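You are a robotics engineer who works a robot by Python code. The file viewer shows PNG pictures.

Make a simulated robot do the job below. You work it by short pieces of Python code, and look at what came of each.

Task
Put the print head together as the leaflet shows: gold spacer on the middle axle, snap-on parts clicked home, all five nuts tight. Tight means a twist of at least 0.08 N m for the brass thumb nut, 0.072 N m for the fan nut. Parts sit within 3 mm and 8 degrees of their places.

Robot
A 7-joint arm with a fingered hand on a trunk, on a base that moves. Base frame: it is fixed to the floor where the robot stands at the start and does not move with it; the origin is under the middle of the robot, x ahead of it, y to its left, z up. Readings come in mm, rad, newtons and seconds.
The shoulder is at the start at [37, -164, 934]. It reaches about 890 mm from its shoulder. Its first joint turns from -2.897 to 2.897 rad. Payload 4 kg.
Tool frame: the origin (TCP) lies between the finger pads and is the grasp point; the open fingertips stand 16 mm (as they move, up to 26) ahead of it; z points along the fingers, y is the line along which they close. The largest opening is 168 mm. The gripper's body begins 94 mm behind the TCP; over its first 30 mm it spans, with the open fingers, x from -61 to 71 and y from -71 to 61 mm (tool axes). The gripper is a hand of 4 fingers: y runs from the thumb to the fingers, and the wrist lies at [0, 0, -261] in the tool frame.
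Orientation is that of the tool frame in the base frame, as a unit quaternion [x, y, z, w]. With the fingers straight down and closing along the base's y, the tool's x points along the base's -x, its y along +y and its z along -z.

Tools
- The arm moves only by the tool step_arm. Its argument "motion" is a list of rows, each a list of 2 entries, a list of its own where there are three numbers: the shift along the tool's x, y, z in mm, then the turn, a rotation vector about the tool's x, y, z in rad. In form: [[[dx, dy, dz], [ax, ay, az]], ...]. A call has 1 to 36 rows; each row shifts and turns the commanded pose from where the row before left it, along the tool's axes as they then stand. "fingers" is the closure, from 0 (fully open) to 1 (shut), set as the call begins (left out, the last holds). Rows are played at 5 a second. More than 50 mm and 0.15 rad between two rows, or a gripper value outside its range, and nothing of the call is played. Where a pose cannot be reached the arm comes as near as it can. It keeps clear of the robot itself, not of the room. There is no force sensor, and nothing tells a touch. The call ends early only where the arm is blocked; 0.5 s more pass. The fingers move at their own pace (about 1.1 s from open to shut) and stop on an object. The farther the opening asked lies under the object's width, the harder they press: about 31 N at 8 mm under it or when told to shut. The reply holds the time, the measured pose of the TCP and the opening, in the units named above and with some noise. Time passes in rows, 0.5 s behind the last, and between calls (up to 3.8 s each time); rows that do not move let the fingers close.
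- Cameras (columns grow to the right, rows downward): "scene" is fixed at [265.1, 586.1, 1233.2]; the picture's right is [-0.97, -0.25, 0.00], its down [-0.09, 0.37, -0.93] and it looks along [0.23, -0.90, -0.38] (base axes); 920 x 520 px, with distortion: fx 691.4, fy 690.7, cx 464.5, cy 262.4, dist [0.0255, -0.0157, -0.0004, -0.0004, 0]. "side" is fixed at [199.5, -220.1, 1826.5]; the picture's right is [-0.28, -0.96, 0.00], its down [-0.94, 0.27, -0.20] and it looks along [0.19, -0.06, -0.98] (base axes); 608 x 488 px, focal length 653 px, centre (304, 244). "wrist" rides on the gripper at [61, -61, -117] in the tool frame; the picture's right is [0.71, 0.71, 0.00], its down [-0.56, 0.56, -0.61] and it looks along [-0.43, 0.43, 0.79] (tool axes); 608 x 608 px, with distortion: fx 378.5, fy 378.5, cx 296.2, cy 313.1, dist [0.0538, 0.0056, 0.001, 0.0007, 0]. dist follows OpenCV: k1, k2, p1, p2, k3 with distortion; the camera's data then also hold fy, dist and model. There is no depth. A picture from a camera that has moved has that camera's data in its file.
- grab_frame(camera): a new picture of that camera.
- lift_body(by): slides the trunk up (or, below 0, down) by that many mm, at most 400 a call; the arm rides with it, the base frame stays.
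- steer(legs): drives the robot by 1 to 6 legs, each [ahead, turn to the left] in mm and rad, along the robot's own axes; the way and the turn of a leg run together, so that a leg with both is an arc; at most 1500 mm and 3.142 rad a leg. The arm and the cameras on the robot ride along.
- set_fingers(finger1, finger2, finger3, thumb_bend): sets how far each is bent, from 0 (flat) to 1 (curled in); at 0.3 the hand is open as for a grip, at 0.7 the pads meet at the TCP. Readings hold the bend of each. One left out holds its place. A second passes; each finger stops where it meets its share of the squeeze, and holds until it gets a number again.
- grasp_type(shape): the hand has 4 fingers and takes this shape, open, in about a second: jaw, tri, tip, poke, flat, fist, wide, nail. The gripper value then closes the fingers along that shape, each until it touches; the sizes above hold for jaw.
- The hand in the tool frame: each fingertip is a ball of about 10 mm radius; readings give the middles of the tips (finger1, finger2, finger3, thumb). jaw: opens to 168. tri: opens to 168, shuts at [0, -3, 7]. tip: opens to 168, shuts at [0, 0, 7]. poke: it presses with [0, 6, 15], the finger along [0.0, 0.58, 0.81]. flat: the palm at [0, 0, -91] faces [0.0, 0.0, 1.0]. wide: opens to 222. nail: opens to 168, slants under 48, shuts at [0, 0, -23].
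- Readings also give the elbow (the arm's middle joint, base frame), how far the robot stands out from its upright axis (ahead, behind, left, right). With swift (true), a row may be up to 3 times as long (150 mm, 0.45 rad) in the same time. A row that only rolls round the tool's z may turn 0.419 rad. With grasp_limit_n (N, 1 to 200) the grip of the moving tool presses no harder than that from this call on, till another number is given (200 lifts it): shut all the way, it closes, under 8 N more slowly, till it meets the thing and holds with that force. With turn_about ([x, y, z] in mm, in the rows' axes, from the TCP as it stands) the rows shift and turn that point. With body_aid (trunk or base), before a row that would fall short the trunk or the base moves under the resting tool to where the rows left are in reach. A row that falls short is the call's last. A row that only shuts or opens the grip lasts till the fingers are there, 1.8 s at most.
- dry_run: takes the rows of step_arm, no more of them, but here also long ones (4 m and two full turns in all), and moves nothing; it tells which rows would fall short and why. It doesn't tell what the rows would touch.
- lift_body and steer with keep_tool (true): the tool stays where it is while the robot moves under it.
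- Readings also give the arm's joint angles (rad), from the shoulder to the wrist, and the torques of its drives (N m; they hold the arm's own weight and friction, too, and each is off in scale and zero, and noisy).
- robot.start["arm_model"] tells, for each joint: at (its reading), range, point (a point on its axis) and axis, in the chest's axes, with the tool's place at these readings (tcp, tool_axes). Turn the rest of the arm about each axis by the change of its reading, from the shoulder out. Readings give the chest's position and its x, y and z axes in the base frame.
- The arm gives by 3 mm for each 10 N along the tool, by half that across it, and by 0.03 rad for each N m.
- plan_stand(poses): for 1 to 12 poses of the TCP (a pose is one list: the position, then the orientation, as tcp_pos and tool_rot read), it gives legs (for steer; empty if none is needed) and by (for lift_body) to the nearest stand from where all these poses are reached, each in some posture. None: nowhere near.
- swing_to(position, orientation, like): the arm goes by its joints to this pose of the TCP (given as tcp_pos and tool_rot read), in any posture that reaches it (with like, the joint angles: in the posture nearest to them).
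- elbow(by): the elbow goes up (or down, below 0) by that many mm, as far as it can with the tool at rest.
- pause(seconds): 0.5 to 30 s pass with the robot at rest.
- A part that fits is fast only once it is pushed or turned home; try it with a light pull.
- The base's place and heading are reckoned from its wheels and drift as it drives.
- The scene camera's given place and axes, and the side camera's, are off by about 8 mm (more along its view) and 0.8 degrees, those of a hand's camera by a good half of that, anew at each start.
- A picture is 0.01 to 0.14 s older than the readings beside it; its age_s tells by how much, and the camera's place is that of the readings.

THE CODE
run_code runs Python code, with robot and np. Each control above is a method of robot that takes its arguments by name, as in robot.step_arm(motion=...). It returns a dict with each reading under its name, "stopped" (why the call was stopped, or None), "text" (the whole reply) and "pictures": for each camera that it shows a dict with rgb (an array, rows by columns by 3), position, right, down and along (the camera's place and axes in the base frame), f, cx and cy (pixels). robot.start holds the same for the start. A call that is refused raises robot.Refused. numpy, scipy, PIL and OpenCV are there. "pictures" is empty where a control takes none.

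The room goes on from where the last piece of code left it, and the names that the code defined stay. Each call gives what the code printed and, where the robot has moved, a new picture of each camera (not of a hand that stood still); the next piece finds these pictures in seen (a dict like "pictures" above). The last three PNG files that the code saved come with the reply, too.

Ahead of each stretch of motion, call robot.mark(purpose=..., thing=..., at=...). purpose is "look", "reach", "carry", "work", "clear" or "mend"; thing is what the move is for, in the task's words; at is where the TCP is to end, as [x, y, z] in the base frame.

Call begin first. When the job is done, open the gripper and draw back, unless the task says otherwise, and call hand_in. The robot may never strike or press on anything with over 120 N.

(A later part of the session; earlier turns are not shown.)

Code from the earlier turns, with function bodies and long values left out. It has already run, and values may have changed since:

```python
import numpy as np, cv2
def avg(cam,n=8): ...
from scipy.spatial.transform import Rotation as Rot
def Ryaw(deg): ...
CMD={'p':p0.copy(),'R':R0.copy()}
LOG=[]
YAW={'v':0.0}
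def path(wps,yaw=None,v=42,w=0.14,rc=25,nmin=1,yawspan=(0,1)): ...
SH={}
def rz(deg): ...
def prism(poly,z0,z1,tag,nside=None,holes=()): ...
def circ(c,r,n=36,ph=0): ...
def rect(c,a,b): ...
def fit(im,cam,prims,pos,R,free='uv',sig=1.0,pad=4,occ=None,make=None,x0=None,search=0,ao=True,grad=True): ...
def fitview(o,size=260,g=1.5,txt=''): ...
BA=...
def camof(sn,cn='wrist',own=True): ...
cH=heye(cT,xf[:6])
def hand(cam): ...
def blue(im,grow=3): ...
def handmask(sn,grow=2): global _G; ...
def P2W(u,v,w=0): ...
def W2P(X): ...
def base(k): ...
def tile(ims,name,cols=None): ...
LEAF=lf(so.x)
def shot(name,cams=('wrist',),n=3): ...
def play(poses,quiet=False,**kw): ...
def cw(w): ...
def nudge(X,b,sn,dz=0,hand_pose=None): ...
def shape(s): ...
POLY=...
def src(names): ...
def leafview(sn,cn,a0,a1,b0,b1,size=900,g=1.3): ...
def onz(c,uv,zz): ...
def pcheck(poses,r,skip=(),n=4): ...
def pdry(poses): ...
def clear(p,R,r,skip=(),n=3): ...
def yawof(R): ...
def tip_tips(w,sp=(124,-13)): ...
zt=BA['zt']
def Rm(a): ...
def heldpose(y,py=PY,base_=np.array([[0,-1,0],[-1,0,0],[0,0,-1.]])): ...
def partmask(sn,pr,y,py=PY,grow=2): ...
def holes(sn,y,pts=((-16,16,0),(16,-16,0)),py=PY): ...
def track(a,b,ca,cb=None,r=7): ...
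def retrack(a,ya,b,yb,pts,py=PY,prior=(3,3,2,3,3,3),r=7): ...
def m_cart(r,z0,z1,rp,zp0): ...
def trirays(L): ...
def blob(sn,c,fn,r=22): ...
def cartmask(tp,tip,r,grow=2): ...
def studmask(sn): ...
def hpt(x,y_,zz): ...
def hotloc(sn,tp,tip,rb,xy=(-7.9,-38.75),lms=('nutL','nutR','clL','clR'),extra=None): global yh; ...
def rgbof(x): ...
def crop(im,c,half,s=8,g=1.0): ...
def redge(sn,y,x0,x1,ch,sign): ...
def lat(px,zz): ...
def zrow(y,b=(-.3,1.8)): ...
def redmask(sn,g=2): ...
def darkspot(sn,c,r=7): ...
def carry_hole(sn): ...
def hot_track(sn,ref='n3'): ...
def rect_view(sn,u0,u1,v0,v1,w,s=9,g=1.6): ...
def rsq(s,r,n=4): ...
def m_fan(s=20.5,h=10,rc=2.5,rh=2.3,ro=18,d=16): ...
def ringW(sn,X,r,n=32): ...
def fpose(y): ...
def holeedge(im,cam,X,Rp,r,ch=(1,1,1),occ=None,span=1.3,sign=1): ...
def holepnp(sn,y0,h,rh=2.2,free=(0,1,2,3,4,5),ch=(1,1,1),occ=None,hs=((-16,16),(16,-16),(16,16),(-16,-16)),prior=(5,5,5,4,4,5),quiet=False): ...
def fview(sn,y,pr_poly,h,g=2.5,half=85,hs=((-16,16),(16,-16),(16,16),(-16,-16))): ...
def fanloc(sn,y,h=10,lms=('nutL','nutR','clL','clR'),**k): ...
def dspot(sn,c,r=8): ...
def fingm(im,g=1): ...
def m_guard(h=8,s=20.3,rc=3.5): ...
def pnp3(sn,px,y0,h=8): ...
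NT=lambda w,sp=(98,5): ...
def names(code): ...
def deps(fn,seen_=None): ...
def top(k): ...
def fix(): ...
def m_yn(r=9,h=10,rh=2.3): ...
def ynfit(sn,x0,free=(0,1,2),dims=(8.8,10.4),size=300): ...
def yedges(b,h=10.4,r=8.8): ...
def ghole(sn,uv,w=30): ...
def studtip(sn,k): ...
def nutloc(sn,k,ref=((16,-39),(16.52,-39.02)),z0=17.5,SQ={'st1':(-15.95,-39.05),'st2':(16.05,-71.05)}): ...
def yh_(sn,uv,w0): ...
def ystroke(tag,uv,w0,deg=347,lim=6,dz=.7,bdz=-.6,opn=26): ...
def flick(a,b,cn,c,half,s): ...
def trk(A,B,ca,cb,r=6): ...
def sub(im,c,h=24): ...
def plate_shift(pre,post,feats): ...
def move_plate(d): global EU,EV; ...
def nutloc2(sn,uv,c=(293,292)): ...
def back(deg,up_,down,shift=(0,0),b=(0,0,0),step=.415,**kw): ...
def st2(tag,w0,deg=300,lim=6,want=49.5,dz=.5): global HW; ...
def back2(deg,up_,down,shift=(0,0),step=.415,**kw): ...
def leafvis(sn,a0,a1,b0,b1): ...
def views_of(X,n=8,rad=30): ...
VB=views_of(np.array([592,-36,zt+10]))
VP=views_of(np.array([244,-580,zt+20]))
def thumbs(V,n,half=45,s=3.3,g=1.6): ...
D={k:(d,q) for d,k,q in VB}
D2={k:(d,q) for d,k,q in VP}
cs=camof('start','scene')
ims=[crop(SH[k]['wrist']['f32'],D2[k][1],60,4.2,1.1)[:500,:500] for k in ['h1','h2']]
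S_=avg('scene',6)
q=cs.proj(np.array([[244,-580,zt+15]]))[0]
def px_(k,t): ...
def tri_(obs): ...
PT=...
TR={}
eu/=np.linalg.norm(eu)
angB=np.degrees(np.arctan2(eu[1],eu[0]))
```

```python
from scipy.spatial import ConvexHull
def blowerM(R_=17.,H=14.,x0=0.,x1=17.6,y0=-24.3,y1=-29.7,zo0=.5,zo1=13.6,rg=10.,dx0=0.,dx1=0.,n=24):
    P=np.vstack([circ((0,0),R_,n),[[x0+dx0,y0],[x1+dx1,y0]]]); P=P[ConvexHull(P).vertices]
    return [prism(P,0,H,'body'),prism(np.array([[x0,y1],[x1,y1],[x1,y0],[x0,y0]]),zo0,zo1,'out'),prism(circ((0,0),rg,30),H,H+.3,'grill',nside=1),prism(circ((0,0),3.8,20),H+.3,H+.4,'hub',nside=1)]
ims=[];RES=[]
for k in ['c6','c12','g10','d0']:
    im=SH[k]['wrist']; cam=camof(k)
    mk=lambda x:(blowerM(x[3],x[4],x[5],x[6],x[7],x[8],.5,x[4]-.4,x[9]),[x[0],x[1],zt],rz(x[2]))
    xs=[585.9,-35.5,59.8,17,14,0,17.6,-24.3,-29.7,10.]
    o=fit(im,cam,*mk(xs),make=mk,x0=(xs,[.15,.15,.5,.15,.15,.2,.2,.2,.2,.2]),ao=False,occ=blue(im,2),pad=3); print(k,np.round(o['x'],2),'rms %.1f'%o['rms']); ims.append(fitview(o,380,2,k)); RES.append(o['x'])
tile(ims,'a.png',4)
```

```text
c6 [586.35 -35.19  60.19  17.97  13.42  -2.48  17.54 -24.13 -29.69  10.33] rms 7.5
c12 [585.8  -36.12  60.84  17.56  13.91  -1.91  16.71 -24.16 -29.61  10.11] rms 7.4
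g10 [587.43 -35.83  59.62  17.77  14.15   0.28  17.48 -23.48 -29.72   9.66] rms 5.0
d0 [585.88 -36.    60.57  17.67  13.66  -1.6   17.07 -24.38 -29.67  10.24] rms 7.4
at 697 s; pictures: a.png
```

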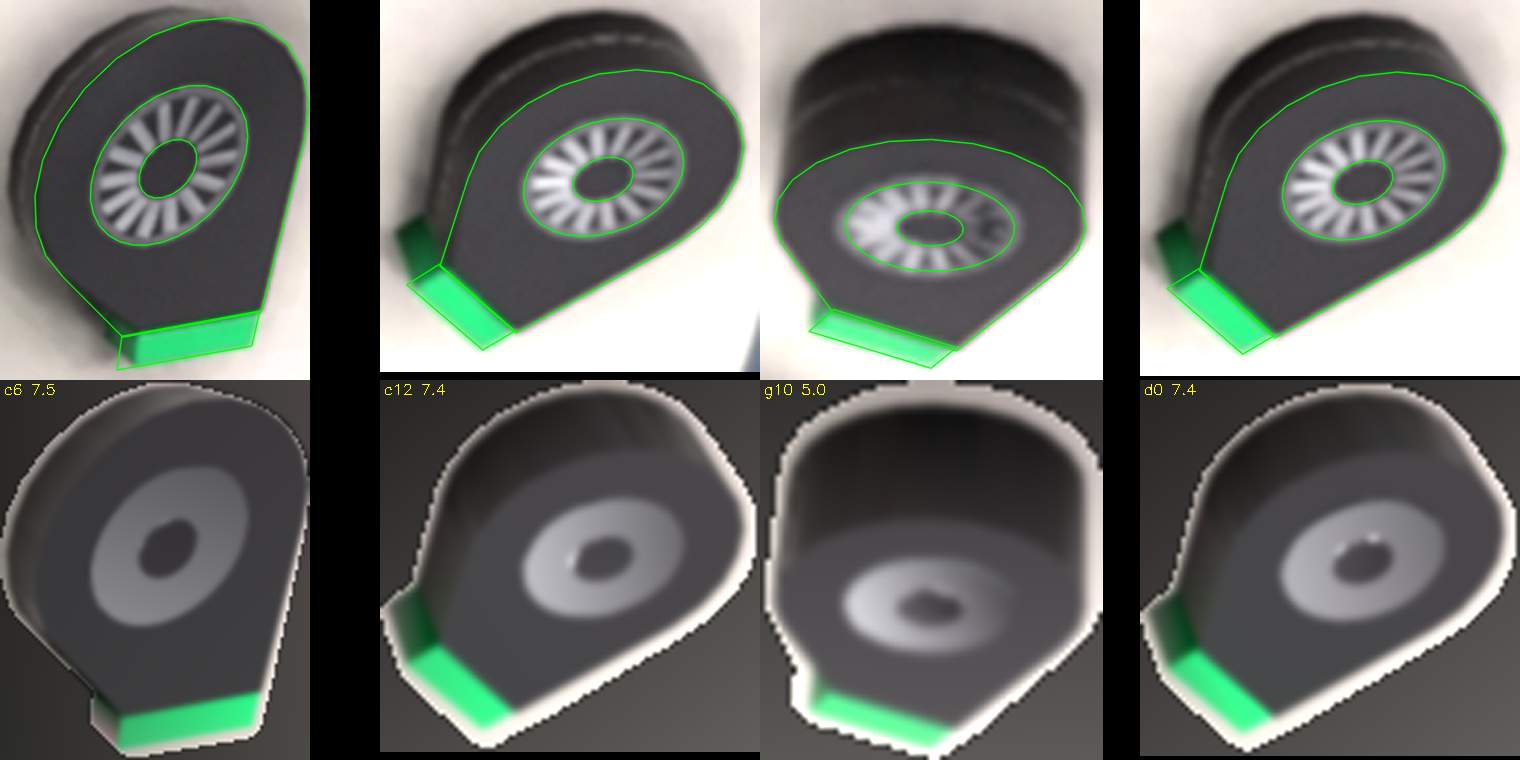

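```python
def probeM(s=9.,h1=22.,r=7.,h2=34.,rp=1.3,h3=40.,rc=2.):
    return [prism(rsq(s,rc),0,h1,'pb'),prism(circ((0,0),r,30),h1,h2,'po'),prism(circ((0,0),rp,12),h2,h3,'pp',nside=1)]
c=camof('h2'); print(c.t, c.t-base('probe'))
# heading from the top face's edge in h2
def pxp(k,t): return D2[k][1]+(np.array(t,float)-252)/4.2
a_=onz(c,pxp('h2',(610-500,97)),zt+22); b_=onz(c,pxp('h2',(850-500,70)),zt+22); print(a_,b_,np.degrees(np.arctan2(*(b_-a_)[1::-1])))
angP=np.degrees(np.arctan2(*(b_-a_)[1::-1]))%90
ims=[]
SH['tmp']={'scene':S_}
for k,cn,im,cam,st in [('h1','wrist',SH['h1']['wrist'],camof('h1'),1),('h2','wrist',SH['h2']['wrist'],camof('h2'),1),('start','wrist',SH['start']['wrist'],camof('start'),1),('now','scene',S_,cs,3)]:
    if cn=='wrist':
        mk=lambda x:(probeM(x[3],x[4],x[5],x[6],1.3,x[7]),[x[0],x[1],zt],rz(x[2])); xs=[243.5,-580,angP,9,22,7,34,40]; stp=[.15,.15,.8,.15,.5,.15,.5,.5]
    else:
        mk=lambda x:(probeM(x[3],x[4],x[5],x[6],1.3,x[7]),[x[0],x[1],zt],rz(x[2])); xs=[243.5,-580,angP,9,22,7,34,40]; stp=[.4,.6,2,.4,.5,.4,.5,.5]
    try:
        o=fit(im,cam,*mk(xs),make=mk,x0=(xs,stp),ao=False,occ=None,pad=3,sig=1 if cn=='wrist' else .6); print(k,np.round(o['x'],2),'rms %.1f'%o['rms'],np.sqrt(np.diag(o['cov'])).round(2)); ims.append(fitview(o,380,1.2,k))
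    except Exception as e: print(k,e)
del SH['tmp']
tile(ims,'a.png',4)
for l in LOG:
    r=l['r']
    if 'fingertips' in r and abs(r['fingertips'][0][0])>60 and abs(r['fingertips'][1][1])<45: last=(r['time_s'],r['grip_width'],r['fingertips'],r.get('bend')); print(last) if int(r['time_s'])%3==0 else None
```

```text
[ 240.56 -605.11  881.75] [ -2.95 -25.07 133.27]
[ 241.94 -591.97  770.47] [ 234.69 -580.86  770.47] 123.15695889714247
h1 [ 243.78 -585.     32.76    6.85   37.25    5.8    60.44   64.44] rms 15.0 [0.04 0.19 0.55 0.08 1.07 0.07 0.89 0.81]
h2 [ 244.61 -581.51   32.28    7.81   25.61    6.46   36.59   48.33] rms 12.5 [0.02 0.07 0.3  0.05 0.45 0.04 0.35 0.32]
start [ 243.24 -580.02   35.36    9.36   26.38    6.83   37.52   43.52] rms 5.6 [0.21 0.14 0.69 0.08 0.67 0.08 0.71 0.7 ]
now [ 244.47 -577.3    35.97    8.72   24.21    7.27   34.44   40.88] rms 5.1 [0.2  1.09 2.11 0.32 0.47 0.36 0.61 1.24]
(102.5, 55.7, [[123.8, -0.3, -13.5], [-0.3, 38.9, -7.4], [-124.6, 0.1, -11.4], [0.2, -32.5, -19.8]], [0.05, 0.58, 0.05, 0.45])
(108.6, 20.4, [[126.7, 0.4, -16.1], [-0.2, 18.8, -24.5], [-124.8, 0.4, -13.8], [-0.1, -20.7, -24.4]], [0.0, 0.73, 0.02, 0.5])
(111.1, 8.0, [[128.5, 0.4, -18.3], [0.0, 11.3, -24.9], [-127.8, -0.2, -17.3], [-0.2, -13.2, -23.8]], [0.0, 0.77, 0.0, 0.55])
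(114.8, 98.7, [[111.5, 0.1, -1.4], [-0.7, 10.9, -24.4], [-110.5, 0.3, -2.5], [0.4, -12.2, -24.0]], [0.16, 0.77, 0.16, 0.56])
(117.2, 98.8, [[111.5, 0.1, -1.4], [-0.7, 10.9, -24.4], [-112.6, -0.1, -3.5], [0.4, -12.2, -24.0]], [0.16, 0.77, 0.15, 0.56])
(120.5, 98.8, [[111.5, 0.1, -1.4], [-0.7, 10.9, -24.4], [-112.6, -0.1, -3.5], [0.4, -12.2, -24.0]], [0.16, 0.77, 0.15, 0.56])
(126.6, 25.0, [[124.1, 0.2, -12.1], [0.0, 21.5, -23.6], [-123.7, 0.1, -12.8], [0.1, -21.6, -23.1]], [0.05, 0.72, 0.04, 0.48])
(129.3, 25.0, [[129.1, 0.8, -18.0], [0.0, 21.5, -23.6], [-128.1, 0.7, -15.3], [0.1, -21.6, -23.1]], [0.0, 0.72, 0.0, 0.48])
(132.8, 103.3, [[117.2, 0.0, -6.3], [0.2, 11.8, -25.4], [-111.2, -0.7, -2.1], [0.1, -11.5, -24.6]], [0.12, 0.77, 0.16, 0.56])
(135.4, 104.1, [[117.6, -0.6, -7.4], [0.2, 11.8, -25.4], [-111.2, -0.7, -2.1], [0.1, -11.5, -24.6]], [0.11, 0.77, 0.16, 0.56])
(138.8, 104.1, [[117.6, -0.6, -7.4], [0.2, 11.8, -25.4], [-111.2, -0.7, -2.1], [0.1, -11.5, -24.6]], [0.11, 0.77, 0.16, 0.56])
(141.5, 44.6, [[123.8, -0.2, -11.7], [0.4, 31.7, -23.4], [-123.8, -0.1, -12.8], [-0.1, -32.1, -22.8]], [0.05, 0.65, 0.05, 0.45])
(177.0, 24.6, [[124.9, -0.8, -13.9], [0.2, 21.6, -22.7], [-124.1, 0.3, -12.7], [0.1, -22.3, -23.0]], [0.03, 0.71, 0.04, 0.48])
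(180.7, 7.5, [[128.9, 0.6, -17.9], [-0.5, 13.3, -24.9], [-127.9, -0.6, -16.0], [0.3, -11.2, -25.2]], [0.0, 0.77, 0.0, 0.56])
(183.1, 101.2, [[114.8, 0.4, -5.0], [-0.2, 12.2, -23.9], [-111.5, 0.5, -2.8], [0.1, -10.9, -24.4]], [0.13, 0.77, 0.15, 0.57])
(186.8, 101.5, [[113.9, 0.2, -5.0], [-0.2, 12.2, -23.9], [-112.6, 0.2, -3.8], [0.1, -10.9, -24.4]], [0.13, 0.77, 0.14, 0.57])
(189.3, 101.5, [[113.9, 0.2, -5.0], [-0.2, 12.2, -23.9], [-112.6, 0.2, -3.8], [0.1, -10.9, -24.4]], [0.13, 0.77, 0.14, 0.57])
(390.3, 31.9, [[123.6, 0.1, -12.2], [0.0, 25.0, 6.6], [-123.2, -0.8, -13.3], [-0.2, -25.1, 5.9]], [0.04, 0.63, 0.04, 0.62])
(399.1, 17.7, [[103.1, 0.0, 2.8], [0.3, 17.6, 5.9], [-102.4, -0.5, 2.6], [-0.4, -16.2, 6.1]], [0.23, 0.66, 0.23, 0.66])
(402.6, 28.7, [[123.5, 0.4, -12.2], [-0.1, 22.5, 5.7], [-122.7, 0.2, -12.2], [0.1, -22.8, 5.8]], [0.05, 0.64, 0.06, 0.63])
(405.3, 17.3, [[97.5, 0.3, 4.9], [-0.2, 17.7, 5.8], [-98.2, -0.8, 4.8], [-0.2, -16.3, 6.3]], [0.26, 0.66, 0.27, 0.66])
(417.8, 25.9, [[124.2, 0.7, -13.7], [0.0, 23.4, 8.1], [-124.2, 0.3, -13.3], [0.4, -22.9, 6.2]], [0.04, 0.64, 0.04, 0.63])
(420.3, 17.5, [[98.0, -0.1, 5.3], [0.6, 18.2, 6.1], [-100.0, -1.0, 3.4], [-0.2, -17.0, 5.4]], [0.27, 0.66, 0.25, 0.66])
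(429.9, 16.0, [[98.8, 0.8, 3.5], [-0.5, 18.4, 6.6], [-99.1, 1.1, 4.7], [-0.2, -16.8, 7.8]], [0.26, 0.66, 0.26, 0.66])
(432.4, 27.1, [[123.7, 0.2, -12.1], [0.1, 23.6, 7.4], [-124.1, -0.1, -11.5], [-0.2, -22.7, 7.0]], [0.05, 0.63, 0.05, 0.64])
(441.7, 27.3, [[123.9, 0.6, -13.2], [-0.5, 21.7, 5.6], [-124.1, 0.4, -11.4], [-0.2, -23.1, 7.1]], [0.04, 0.64, 0.05, 0.63])
(444.2, 19.1, [[96.4, 0.7, 4.9], [0.0, 19.3, 6.1], [-104.6, 0.2, 1.7], [0.1, -16.8, 6.1]], [0.27, 0.66, 0.21, 0.66])
(456.9, 27.3, [[123.7, 0.3, -12.6], [-0.1, 22.2, 5.2], [-124.1, 0.0, -13.3], [-0.2, -21.9, 6.1]], [0.05, 0.64, 0.05, 0.63])
(459.5, 18.1, [[108.3, 0.4, -0.2], [-0.2, 17.5, 6.1], [-96.5, 0.1, 5.0], [-0.5, -16.1, 5.9]], [0.17, 0.66, 0.27, 0.66])
(465.5, 18.6, [[97.8, -0.1, 4.8], [-0.4, 16.8, 5.6], [-108.0, 0.0, 0.1], [-0.2, -16.0, 4.9]], [0.27, 0.67, 0.17, 0.65])
(468.2, 26.6, [[123.1, 0.2, -11.8], [-0.6, 22.7, 6.7], [-121.4, 0.3, -10.3], [0.2, -22.8, 6.4]], [0.06, 0.64, 0.07, 0.63])
(471.0, 17.9, [[98.7, 0.0, 4.8], [0.3, 17.1, 7.0], [-98.1, -0.2, 5.2], [0.6, -16.6, 5.1]], [0.27, 0.67, 0.26, 0.65])
(477.3, 114.9, [[124.3, -0.2, -11.7], [0.1, 32.7, 7.4], [-124.2, 0.5, -12.6], [-0.9, -32.9, 9.4]], [0.05, 0.59, 0.05, 0.61])
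(480.3, 54.4, [[124.3, -0.2, -11.7], [0.0, 36.7, 6.2], [-124.2, 0.5, -12.6], [-0.1, -36.1, 5.3]], [0.05, 0.57, 0.05, 0.57])
(486.4, 39.5, [[97.6, -0.2, 5.0], [-0.1, 28.2, 6.6], [-97.9, 0.3, 5.6], [0.4, -26.6, 6.3]], [0.27, 0.61, 0.27, 0.6])
(489.3, 39.9, [[97.6, -0.2, 5.0], [-0.1, 27.0, 6.2], [-97.9, 0.3, 5.6], [-0.4, -28.2, 6.3]], [0.27, 0.62, 0.27, 0.6])
(492.1, 52.6, [[121.2, 0.7, -10.7], [0.0, 33.2, 5.6], [-121.6, 0.1, -11.8], [0.2, -32.9, 6.3]], [0.07, 0.59, 0.07, 0.58])
(495.7, 27.0, [[124.3, -0.2, -11.7], [-0.8, 21.8, 5.6], [-124.3, -0.4, -14.0], [0.2, -23.1, 5.5]], [0.05, 0.64, 0.04, 0.63])
(498.4, 4.7, [[103.0, 0.8, 3.0], [0.1, 13.2, 7.6], [-106.2, -0.6, 1.9], [0.7, -11.3, 7.0]], [0.23, 0.68, 0.2, 0.69])
(501.3, 4.7, [[97.6, 0.8, 4.6], [0.1, 13.2, 7.6], [-97.6, -0.2, 4.8], [0.7, -11.3, 7.0]], [0.27, 0.68, 0.27, 0.69])
(501.8, 4.7, [[97.6, 0.8, 4.6], [0.1, 13.2, 7.6], [-97.6, -0.2, 4.8], [0.7, -11.3, 7.0]], [0.27, 0.68, 0.27, 0.69])
(504.6, 4.7, [[97.6, 0.8, 4.6], [0.1, 13.2, 7.6], [-97.6, -0.2, 4.8], [0.7, -11.3, 7.0]], [0.27, 0.68, 0.27, 0.69])
(513.5, 4.2, [[97.6, 0.7, 4.7], [0.0, 11.6, 7.7], [-97.5, -0.7, 5.2], [-0.1, -10.3, 6.2]], [0.27, 0.69, 0.27, 0.69])
(516.2, 4.2, [[97.6, 0.7, 4.7], [0.0, 11.6, 7.7], [-97.5, -0.7, 5.2], [-0.1, -10.3, 6.2]], [0.27, 0.69, 0.27, 0.69])
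(546.3, 46.1, [[128.8, -0.1, -15.5], [0.1, 32.7, -23.1], [-128.1, 0.2, -17.2], [0.2, -32.1, -22.9]], [0.0, 0.64, 0.0, 0.45])
(549.7, 32.4, [[112.1, -0.1, -3.7], [0.5, 24.4, -23.8], [-104.0, -0.5, 2.4], [-0.3, -24.9, -24.0]], [0.14, 0.7, 0.22, 0.45])
(555.8, 32.3, [[112.1, -0.1, -3.7], [0.5, 24.4, -23.8], [-102.0, -0.2, 2.7], [-0.3, -24.9, -24.0]], [0.15, 0.7, 0.24, 0.45])
(558.2, 31.9, [[112.1, -0.1, -3.7], [0.0, 24.5, -25.0], [-102.0, -0.2, 2.7], [-0.6, -25.1, -22.9]], [0.15, 0.71, 0.24, 0.45])
at 697 s; pictures: a.png
```

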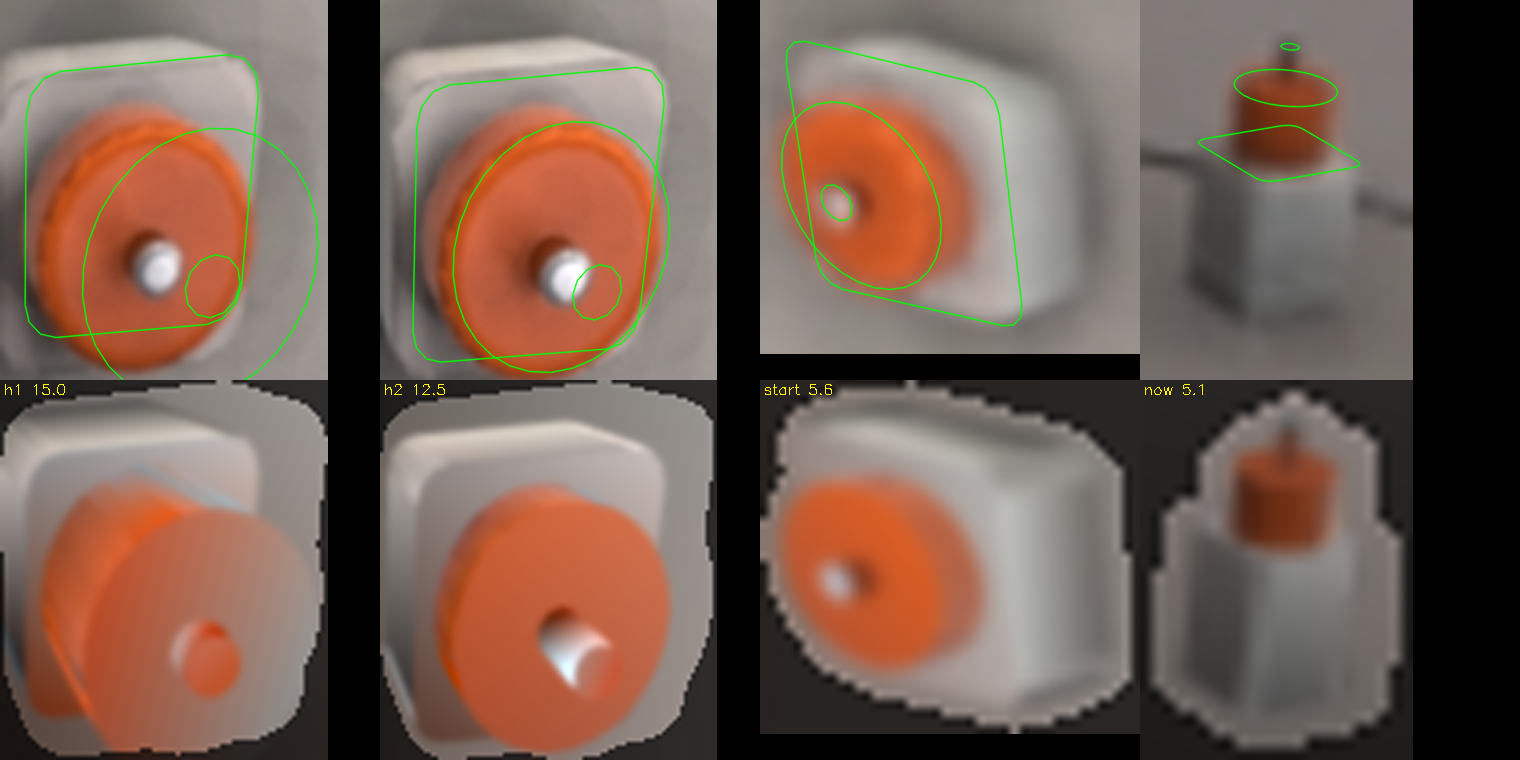

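```python
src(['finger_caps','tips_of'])
print({k:(np.round(W2P(np.c_[np.array(POLY[k][0]),np.full(len(POLY[k][0]),773.)])[:,:2],1).tolist(),POLY[k][1]) for k in ('sinkM','blockM','fanM')})
G=P2W(-62,-54.7,19.)
for al in (40,46,52,58,65,90):
    for yw in (al-194.92,):
        print(al,round(yw,1),'hold',clear(G,Ryaw(yw),tip_tips(35,(98,5)),skip=('plate','jig','green','st1','st2'),n=3),'\n        open',clear(G,Ryaw(yw),tip_tips(43),skip=('plate','jig','green','st1','st2'),n=3))
Bp=np.array([586.2,-35.7,zt+19])
for yw in (22,-158):
    print(yw,clear(Bp,Ryaw(yw),tip_tips(48),skip=('blower',),n=4),clear(Bp,Ryaw(yw),tip_tips(35,(98,5)),skip=('blower',),n=4),clear(Bp+[0,0,50],Ryaw(yw),tip_tips(168),skip=('blower',),n=3))
print(LEAF)
```

```text
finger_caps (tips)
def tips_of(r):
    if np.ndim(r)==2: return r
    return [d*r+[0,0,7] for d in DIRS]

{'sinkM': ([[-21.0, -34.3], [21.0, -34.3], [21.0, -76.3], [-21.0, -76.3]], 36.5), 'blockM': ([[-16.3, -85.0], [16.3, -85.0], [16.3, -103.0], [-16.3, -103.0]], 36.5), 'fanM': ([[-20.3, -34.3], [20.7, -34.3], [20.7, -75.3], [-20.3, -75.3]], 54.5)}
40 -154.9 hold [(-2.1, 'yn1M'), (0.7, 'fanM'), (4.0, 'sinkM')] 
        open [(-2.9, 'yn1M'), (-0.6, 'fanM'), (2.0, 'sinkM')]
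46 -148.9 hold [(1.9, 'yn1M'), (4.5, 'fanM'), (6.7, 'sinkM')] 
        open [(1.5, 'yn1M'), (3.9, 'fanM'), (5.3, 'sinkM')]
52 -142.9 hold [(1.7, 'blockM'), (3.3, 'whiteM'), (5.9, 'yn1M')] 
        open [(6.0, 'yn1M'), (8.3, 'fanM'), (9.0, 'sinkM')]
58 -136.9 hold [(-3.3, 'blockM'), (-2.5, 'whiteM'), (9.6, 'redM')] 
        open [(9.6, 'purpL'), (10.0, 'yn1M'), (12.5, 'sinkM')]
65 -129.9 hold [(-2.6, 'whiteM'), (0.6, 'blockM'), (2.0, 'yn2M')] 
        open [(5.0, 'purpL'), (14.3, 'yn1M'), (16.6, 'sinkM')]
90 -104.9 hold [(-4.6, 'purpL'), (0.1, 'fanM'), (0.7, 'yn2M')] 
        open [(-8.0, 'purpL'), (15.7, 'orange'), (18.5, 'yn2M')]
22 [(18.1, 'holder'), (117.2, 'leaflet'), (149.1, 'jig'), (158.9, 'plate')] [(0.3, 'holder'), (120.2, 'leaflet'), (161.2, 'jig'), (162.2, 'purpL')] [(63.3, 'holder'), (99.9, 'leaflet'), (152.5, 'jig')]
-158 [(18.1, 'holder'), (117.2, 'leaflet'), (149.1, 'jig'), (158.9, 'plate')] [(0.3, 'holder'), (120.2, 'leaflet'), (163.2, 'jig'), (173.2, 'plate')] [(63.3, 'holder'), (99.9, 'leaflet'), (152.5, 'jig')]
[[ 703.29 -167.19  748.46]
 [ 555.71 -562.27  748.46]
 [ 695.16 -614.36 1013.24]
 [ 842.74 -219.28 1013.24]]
at 697 s; pictures: none, as the robot has not moved
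```

```python
for al in (47,49,51):
    yw=al-14.92; print(al,clear(G,Ryaw(yw),tip_tips(35,(98,5)),skip=('plate','jig','green','st1','st2'),n=3),clear(G,Ryaw(yw),tip_tips(43),skip=('plate','jig','green','st1','st2'),n=2))
AL=49.; yawP=AL+180+60.2-90-360
BL=np.array([586.2,-35.7,zt])
hov=BL+[0,0,66]-np.array([1,1.5,-1.5])
p0=CMD['p'].copy()
ps,y=path([p0+[0,0,34],np.r_[p0[:2]+.55*(hov[:2]-p0[:2]),p0[2]+30],hov],yawP,rc=22,yawspan=(.12,.9))
ps=[(p0+[0,0,1.5],CMD['R'])]+ps
print(len(ps),y,pcheck(ps[3:],23),pdry(ps))
robot.mark(purpose='clear',thing='fan nut',at=[float(v) for v in p0+[0,0,34]])
print([np.round(W2P(q[0]),0).tolist() for q in ps[:6]])
```

```text
47 [(2.6, 'yn1M'), (5.1, 'fanM'), (7.2, 'sinkM')] [(2.3, 'yn1M'), (4.6, 'fanM')]
49 [(3.9, 'yn1M'), (5.5, 'blockM'), (6.5, 'fanM')] [(3.8, 'yn1M'), (6.1, 'fanM')]
51 [(3.0, 'blockM'), (4.5, 'whiteM'), (5.3, 'yn1M')] [(5.3, 'yn1M'), (7.6, 'fanM')]
15 -160.8 [(2.3, 'yn1M'), (8.1, 'st1'), (8.7, 'yn2M'), (20.6, 'fanM')] every row is in reach
[[-12.0, -41.0, 51.0], [-12.0, -41.0, 61.0], [-20.0, -40.0, 81.0], [-48.0, -35.0, 83.0], [-76.0, -31.0, 82.0], [-105.0, -27.0, 81.0]]
at 697 s; pictures: scene, wrist, side
```

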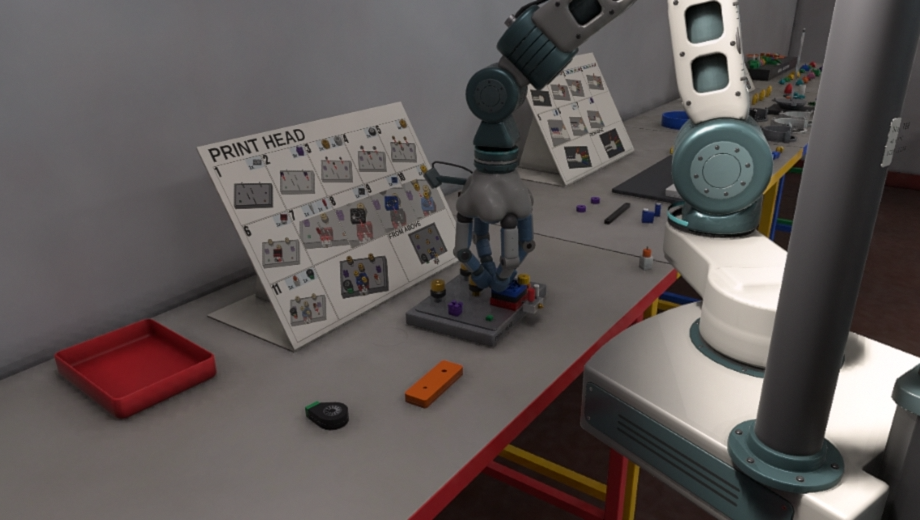

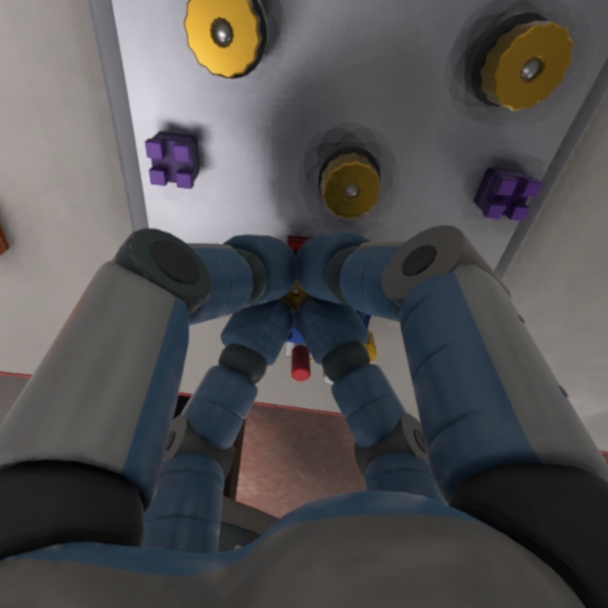

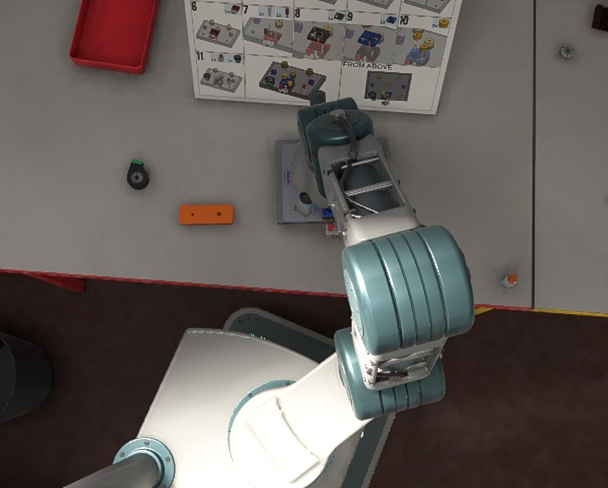

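```python
p0=CMD['p'].copy(); R0=CMD['R'].copy()
robot.mark(purpose='clear',thing='fan nut',at=[float(v) for v in p0+[0,0,26]])
r=play([(p0+[0,0,1.5],R0),(p0+[0,0,6],R0),(p0+[0,0,17],R0),(p0+[0,0,26],R0)],fingers=cw(28),grasp_limit_n=30)
shot('t0',cams=('wrist',))
p0=CMD['p'].copy()
ps,y=path([np.r_[p0[:2]+.45*(hov[:2]-p0[:2]),p0[2]+4],hov],yawP,rc=60,yawspan=(.05,.9))
print(len(ps),pcheck(ps,24))
robot.mark(purpose='reach',thing='blower',at=[float(v) for v in hov])
r=play(ps); YAW['v']=y
r=shape('tip')
shot('t1',cams=('wrist',))
```

```text
t 698.5 stopped None tcp [ 460.8 -329.4  849. ] d [3.6 0.7 0.6] w 28.4 bend [0.63, 0.63, 0.64, 0.63] 
   tips [[22.8, -0.2, 6.8], [0.3, 22.6, 7.2], [-23.1, -0.4, 6.1], [0.3, -24.0, 7.5]] tq [0.18, 0.43, -7.15, -5.5, 0.03, -0.08, 0.01]
13 [(14.2, 'yn1M'), (14.6, 'st1'), (17.1, 'yn2M'), (20.9, 'st2')]
Traceback (most recent call last):
  File "code395", line 9, in <module>
    r=play(ps); YAW['v']=y
  File "code59", line 8, in play
    r=robot.step_arm(motion=rows_from(poses),**kw)
Refused: row 1 steps farther than a row can; nothing moved
at 698 s; pictures: scene, wrist, side
```

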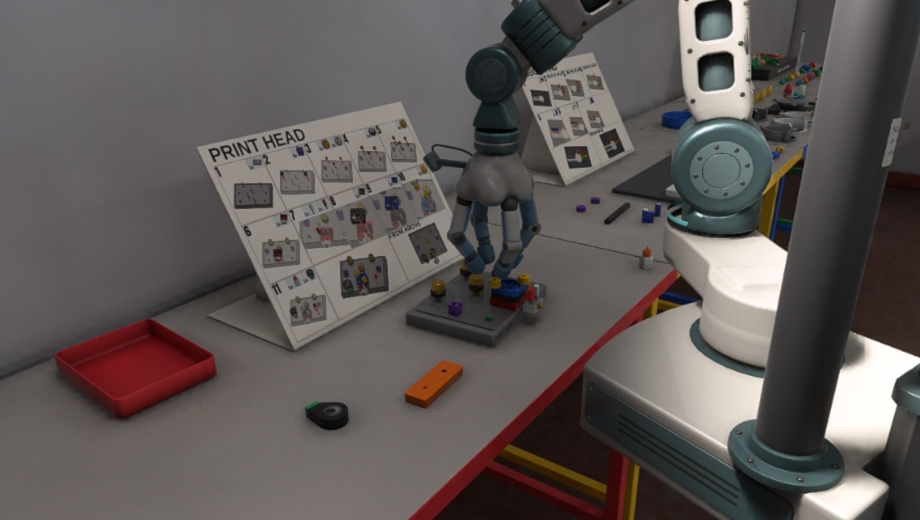

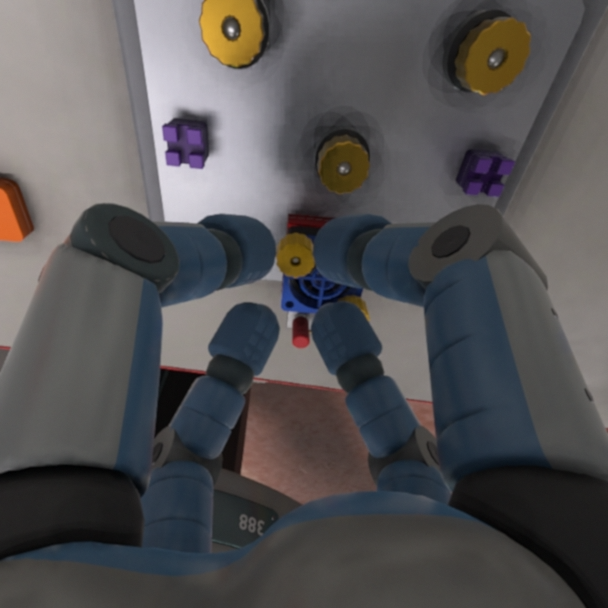

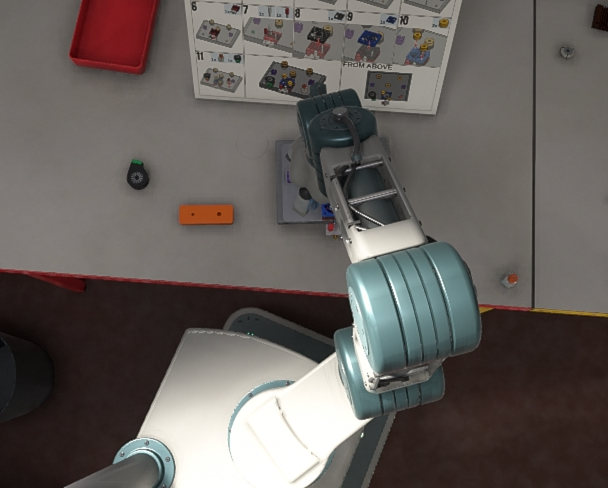

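```python
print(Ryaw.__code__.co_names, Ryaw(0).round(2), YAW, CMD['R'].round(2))
import types
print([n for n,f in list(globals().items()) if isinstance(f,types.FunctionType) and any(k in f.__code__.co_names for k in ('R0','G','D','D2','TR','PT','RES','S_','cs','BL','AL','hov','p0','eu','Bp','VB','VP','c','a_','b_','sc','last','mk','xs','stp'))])
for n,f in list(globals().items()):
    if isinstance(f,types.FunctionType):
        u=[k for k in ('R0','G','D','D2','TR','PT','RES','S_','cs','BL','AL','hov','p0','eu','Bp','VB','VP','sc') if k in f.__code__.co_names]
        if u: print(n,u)
```

```text
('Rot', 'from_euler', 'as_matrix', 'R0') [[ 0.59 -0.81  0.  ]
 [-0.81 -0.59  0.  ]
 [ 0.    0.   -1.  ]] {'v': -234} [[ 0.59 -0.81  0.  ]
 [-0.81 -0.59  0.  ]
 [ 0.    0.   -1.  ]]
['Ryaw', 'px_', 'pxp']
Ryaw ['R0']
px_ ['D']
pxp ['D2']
at 698 s; pictures: none, as the robot has not moved
```

```python
R0=np.diag([-1.,1.,-1.]); print(np.abs(Ryaw(-234)-CMD['R']).max())
assert np.abs(Ryaw(-234)-CMD['R']).max()<1e-6
p0=CMD['p'].copy()
ps,y=path([np.r_[p0[:2]+.45*(hov[:2]-p0[:2]),p0[2]+4],hov],yawP,rc=60,yawspan=(.05,.9))
print(len(ps),pcheck(ps,24))
robot.mark(purpose='reach',thing='blower',at=[float(v) for v in hov])
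r=play(ps); YAW['v']=y
r=shape('tip')
shot('t1',cams=('wrist',))
```

```text
0.0
13 [(14.7, 'yn1M'), (15.6, 'yn2M'), (16.9, 'st1'), (18.9, 'st2')]
t 701.6 stopped None tcp [590.3 -35.9 813.3] d [ 5.1  1.3 -2.7] w 28.4 bend [0.63, 0.63, 0.64, 0.63] 
   tips [[22.8, -0.2, 6.8], [0.3, 22.6, 7.2], [-23.1, -0.4, 6.1], [0.3, -24.0, 7.5]] tq [1.06, -0.42, -13.34, -5.21, -0.06, -0.17, 0.03]
t 702.5 stopped None tcp [590.  -35.9 813.3] d [ 4.8  1.3 -2.7] w 166.4 bend [0.13, 0.31, 0.08, 0.3] 
   tips [[114.5, 0.3, -5.9], [-0.3, 91.0, 6.9], [-120.4, 0.3, -9.3], [-0.1, -92.5, 7.5]] tq [0.67, -0.01, -13.17, -5.46, -0.02, -0.09, -0.01]
at 703 s; pictures: scene, wrist, side
```

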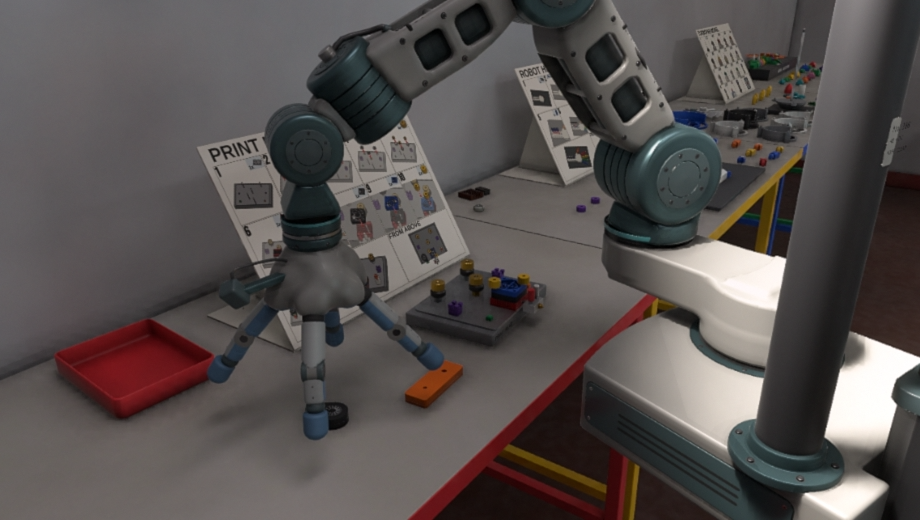

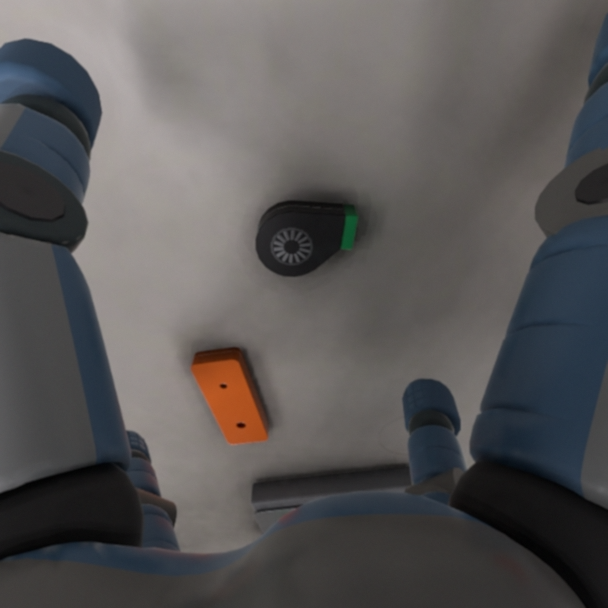

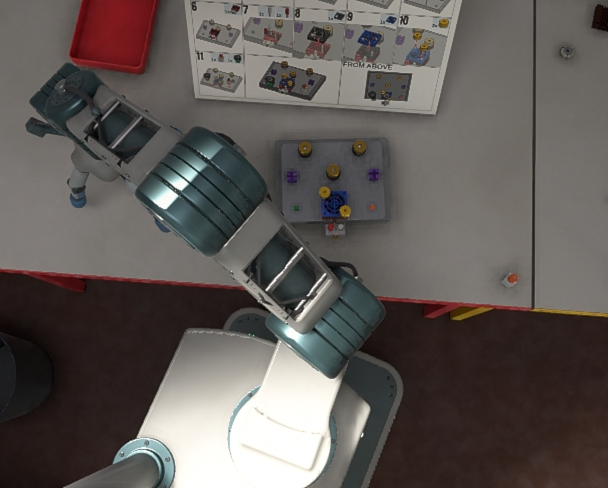

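```python
k='t1'; im=SH[k]['wrist']; cam=camof(k); ph,Rh=hand(cam); print(ph,ph-CMD['p'],yawof(Rh))
mk=lambda x:(blowerM(x[3],x[4],x[5],x[6],x[7],x[8],.5,x[4]-.4,x[9],x[10],x[11]),[x[0],x[1],zt],rz(x[2]))
xs=[586.2,-35.7,60.2,17.6,14,0,17.6,-24.2,-29.7,10.2,0,0]
hb=onz(cam,(291.5,246.5),zt+14); xs[:2]=hb[:2]; print(hb)
o=fit(im,cam,*mk(xs),make=mk,x0=(xs,[.15,.15,.5,.15,.15,.2,.2,.2,.2,.2,.2,.2]),ao=False,occ=None,pad=3); print(k,np.round(o['x'],2),'rms %.1f'%o['rms'],np.sqrt(np.diag(o['cov'])).round(2))
tile([fitview(o,600,2.5,k)],'a.png',1)
tile([crop(im['f32'],(308,238),62,9,2.6)],'b.png',1)
```

```text
[589.37 -34.5  813.59] [ 4.17  2.7  -2.38] -160.90740320931567
[586.47 -37.35 762.47]
t1 [586.58 -37.26  60.26  17.97  13.53   0.06  17.42 -24.05 -29.6   10.4   -0.57   1.09] rms 6.3 [0.05 0.04 0.26 0.04 0.12 0.26 0.26 0.12 0.13 0.08 0.33 0.25]
at 703 s; pictures: a.png, b.png
```

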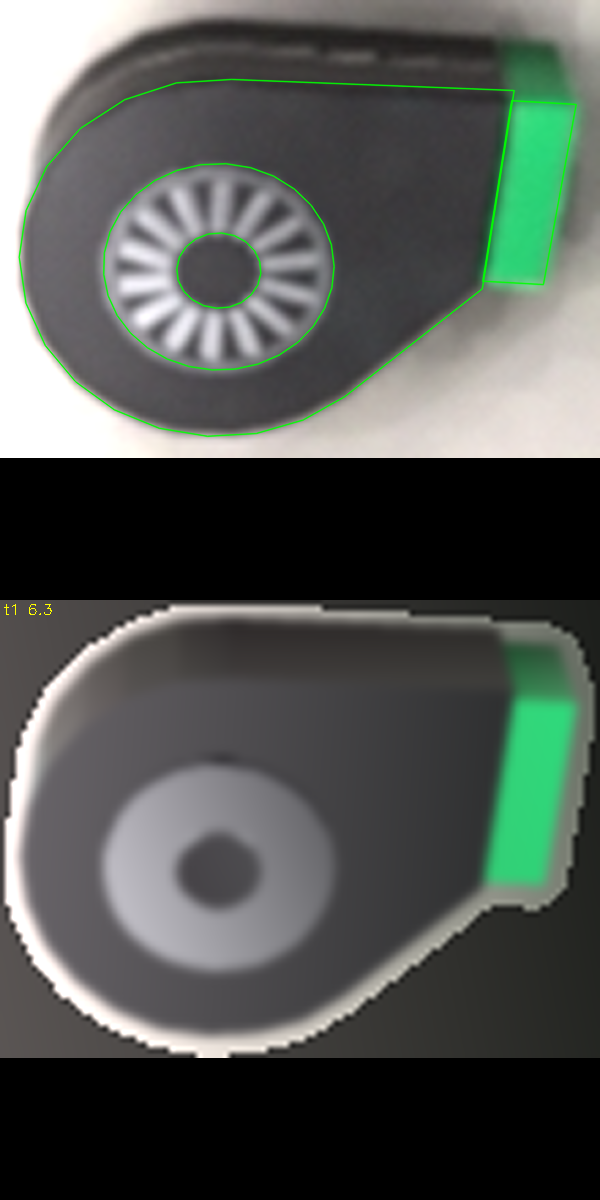

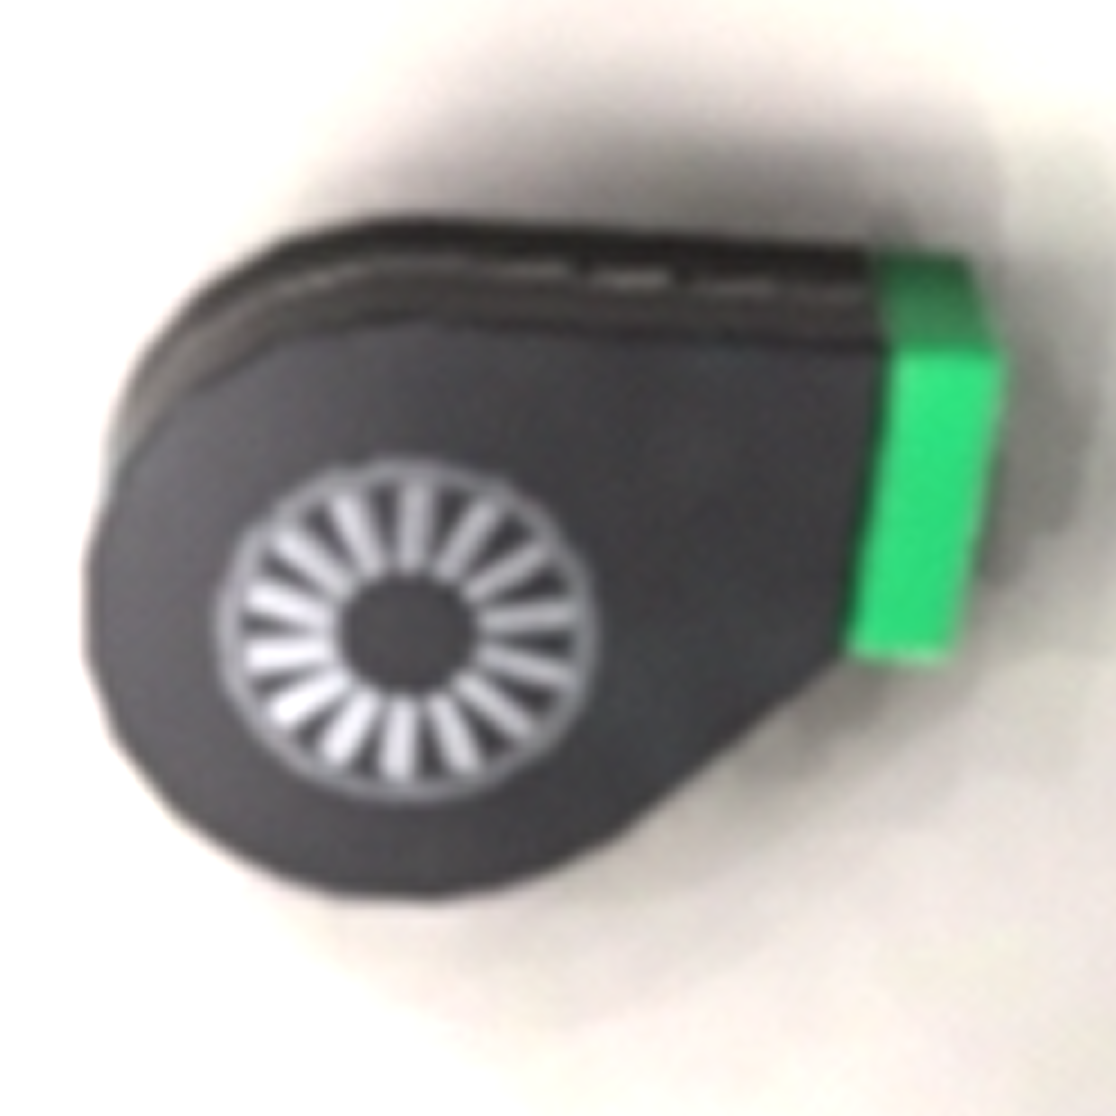

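```python
prB=blowerM(17.95,13.8,.3,17.6,-24.05,-29.7,.3,13.5,10.4,-.4,.4)
BL=np.array([*o['x'][:2],zt]); CB=np.array([-.25,.75,0])
tgt=CMD['p']+nudge(BL,CB+[0,0,34],'t1')+[.5,0,0]
robot.mark(purpose='reach',thing='blower',at=[float(v) for v in tgt])
ps,y=path([tgt],None,nmin=5); r=play(ps,fingers=cw(49))
shot('t2',cams=('wrist',))
def blfit(sn,x0=None,free=(0,1,2,5),size=420,g=2.2,pr=None,occ=None):
    "blower in the hand frame: base centre x,y,z; tilts; turn"
    im=SH[sn]['wrist']; x0=np.array(x0,float); fr=list(free); pr=pr or prB
    def full(x): y=x0.copy(); y[fr]=x; return y
    def mk_(x): y=full(x); return pr,y[:3],Rot.from_rotvec(np.radians([y[3],y[4],0])).as_matrix()@R0@rz(y[5])
    o=fit(im,cH,*mk_(x0[fr]),make=mk_,x0=(list(x0[fr]),list(np.array([.12,.12,.2,.4,.4,.3])[fr])),ao=False,occ=fingm(im,3) if occ is None else occ,pad=3); y=full(o['x']); print(sn,'in hand',y.round(2),'sd',np.sqrt(np.diag(o['cov'])).round(2),'rms %.1f'%o['rms']); return y,fitview(o,size,g,sn)
def guess_in_hand(sn,X,ang):
    p,R=hand(camof(sn)); return np.r_[(X-p)@R,0,0,ang-yawof(R)]
g0=guess_in_hand('t2',BL,60.26); print(g0)
y1,v1=blfit('t2',g0,free=(0,1,5)); y2,v2=blfit('t2',y1); tile([v1,v2],'a.png',2)
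```

```text
t 704.0 stopped None tcp [587.2 -39.  784. ] d [ 4.4  0.1 -0.8] w 73.5 bend [0.05, 0.51, 0.04, 0.54] 
   tips [[124.3, -0.1, -12.9], [-0.4, 49.5, 7.2], [-124.0, 0.1, -13.5], [0.7, -44.8, 6.5]] tq [0.9, -0.19, -13.62, -4.96, 0.05, -0.09, 0.0]
[ -0.22   0.47  34.32   0.     0.   221.27]
t2 in hand [ -0.59  -0.72  34.32   0.     0.   221.15] sd [0.03 0.03 0.14] rms 6.2
t2 in hand [ -0.64  -0.71  34.26   0.     0.   221.23] sd [0.04 0.04 0.08 0.14] rms 6.5
at 704 s; pictures: scene, wrist, side, a.png
```

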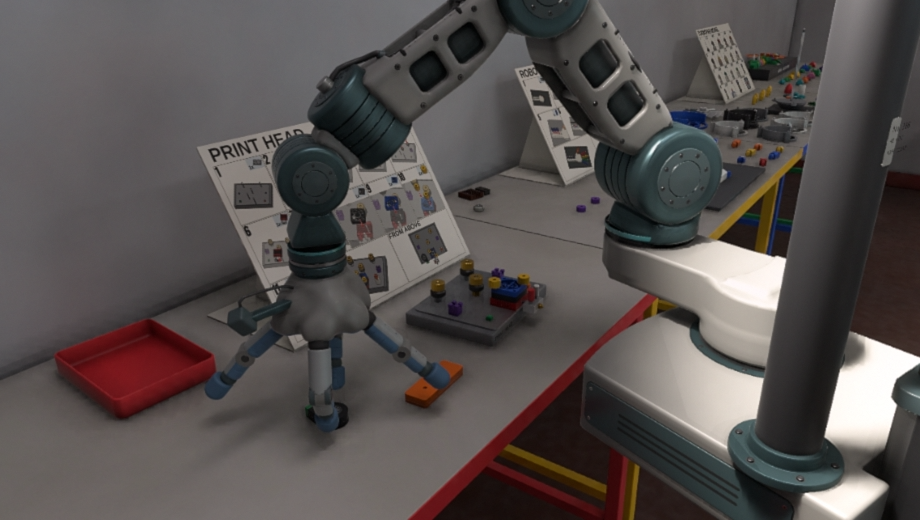

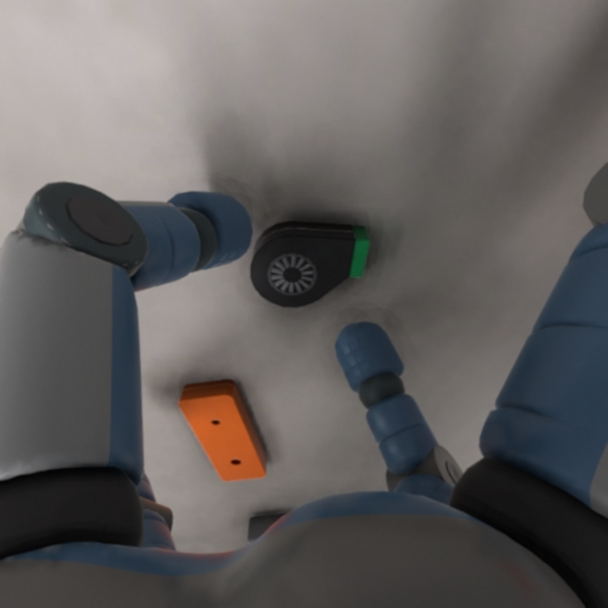

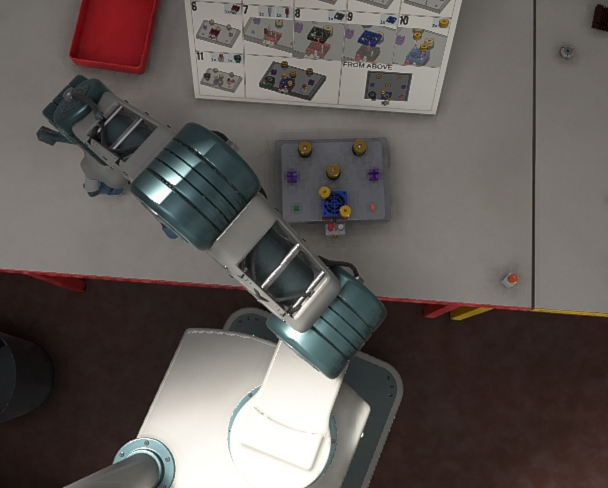

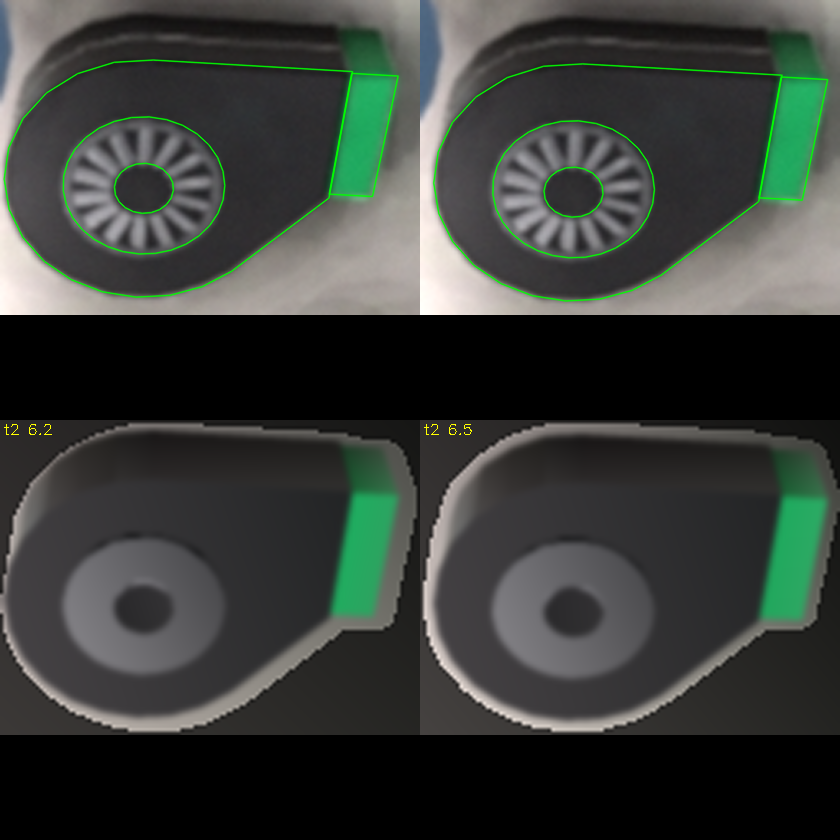

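```python
tgt=CMD['p']+CMD['R']@np.array([-.37,-1.3,15.4])
robot.mark(purpose='reach',thing='blower',at=[float(v) for v in tgt])
ps,y=path([tgt],None,nmin=3); r=play(ps)
shot('t3',cams=('wrist',))
y3,v1=blfit('t3',[-.3,.7,19,0,0,221.2]); tile([v1],'a.png',1)
```

```text
t 705.4 stopped None tcp [586.1 -37.5 767.7] d [ 4.1  0.5 -1.7] w 49.5 bend [0.04, 0.57, 0.05, 0.59] 
   tips [[124.3, -0.1, -12.9], [0.4, 36.9, 6.9], [-124.3, -0.3, -12.4], [-0.7, -34.0, 7.1]] tq [1.06, 0.58, -13.54, -4.98, -0.02, -0.13, 0.0]
t3 in hand [ -1.79  -1.11  12.88   0.     0.   222.58] sd [0.08 0.08 0.13 0.28] rms 8.4
at 706 s; pictures: scene, wrist, side, a.png
```

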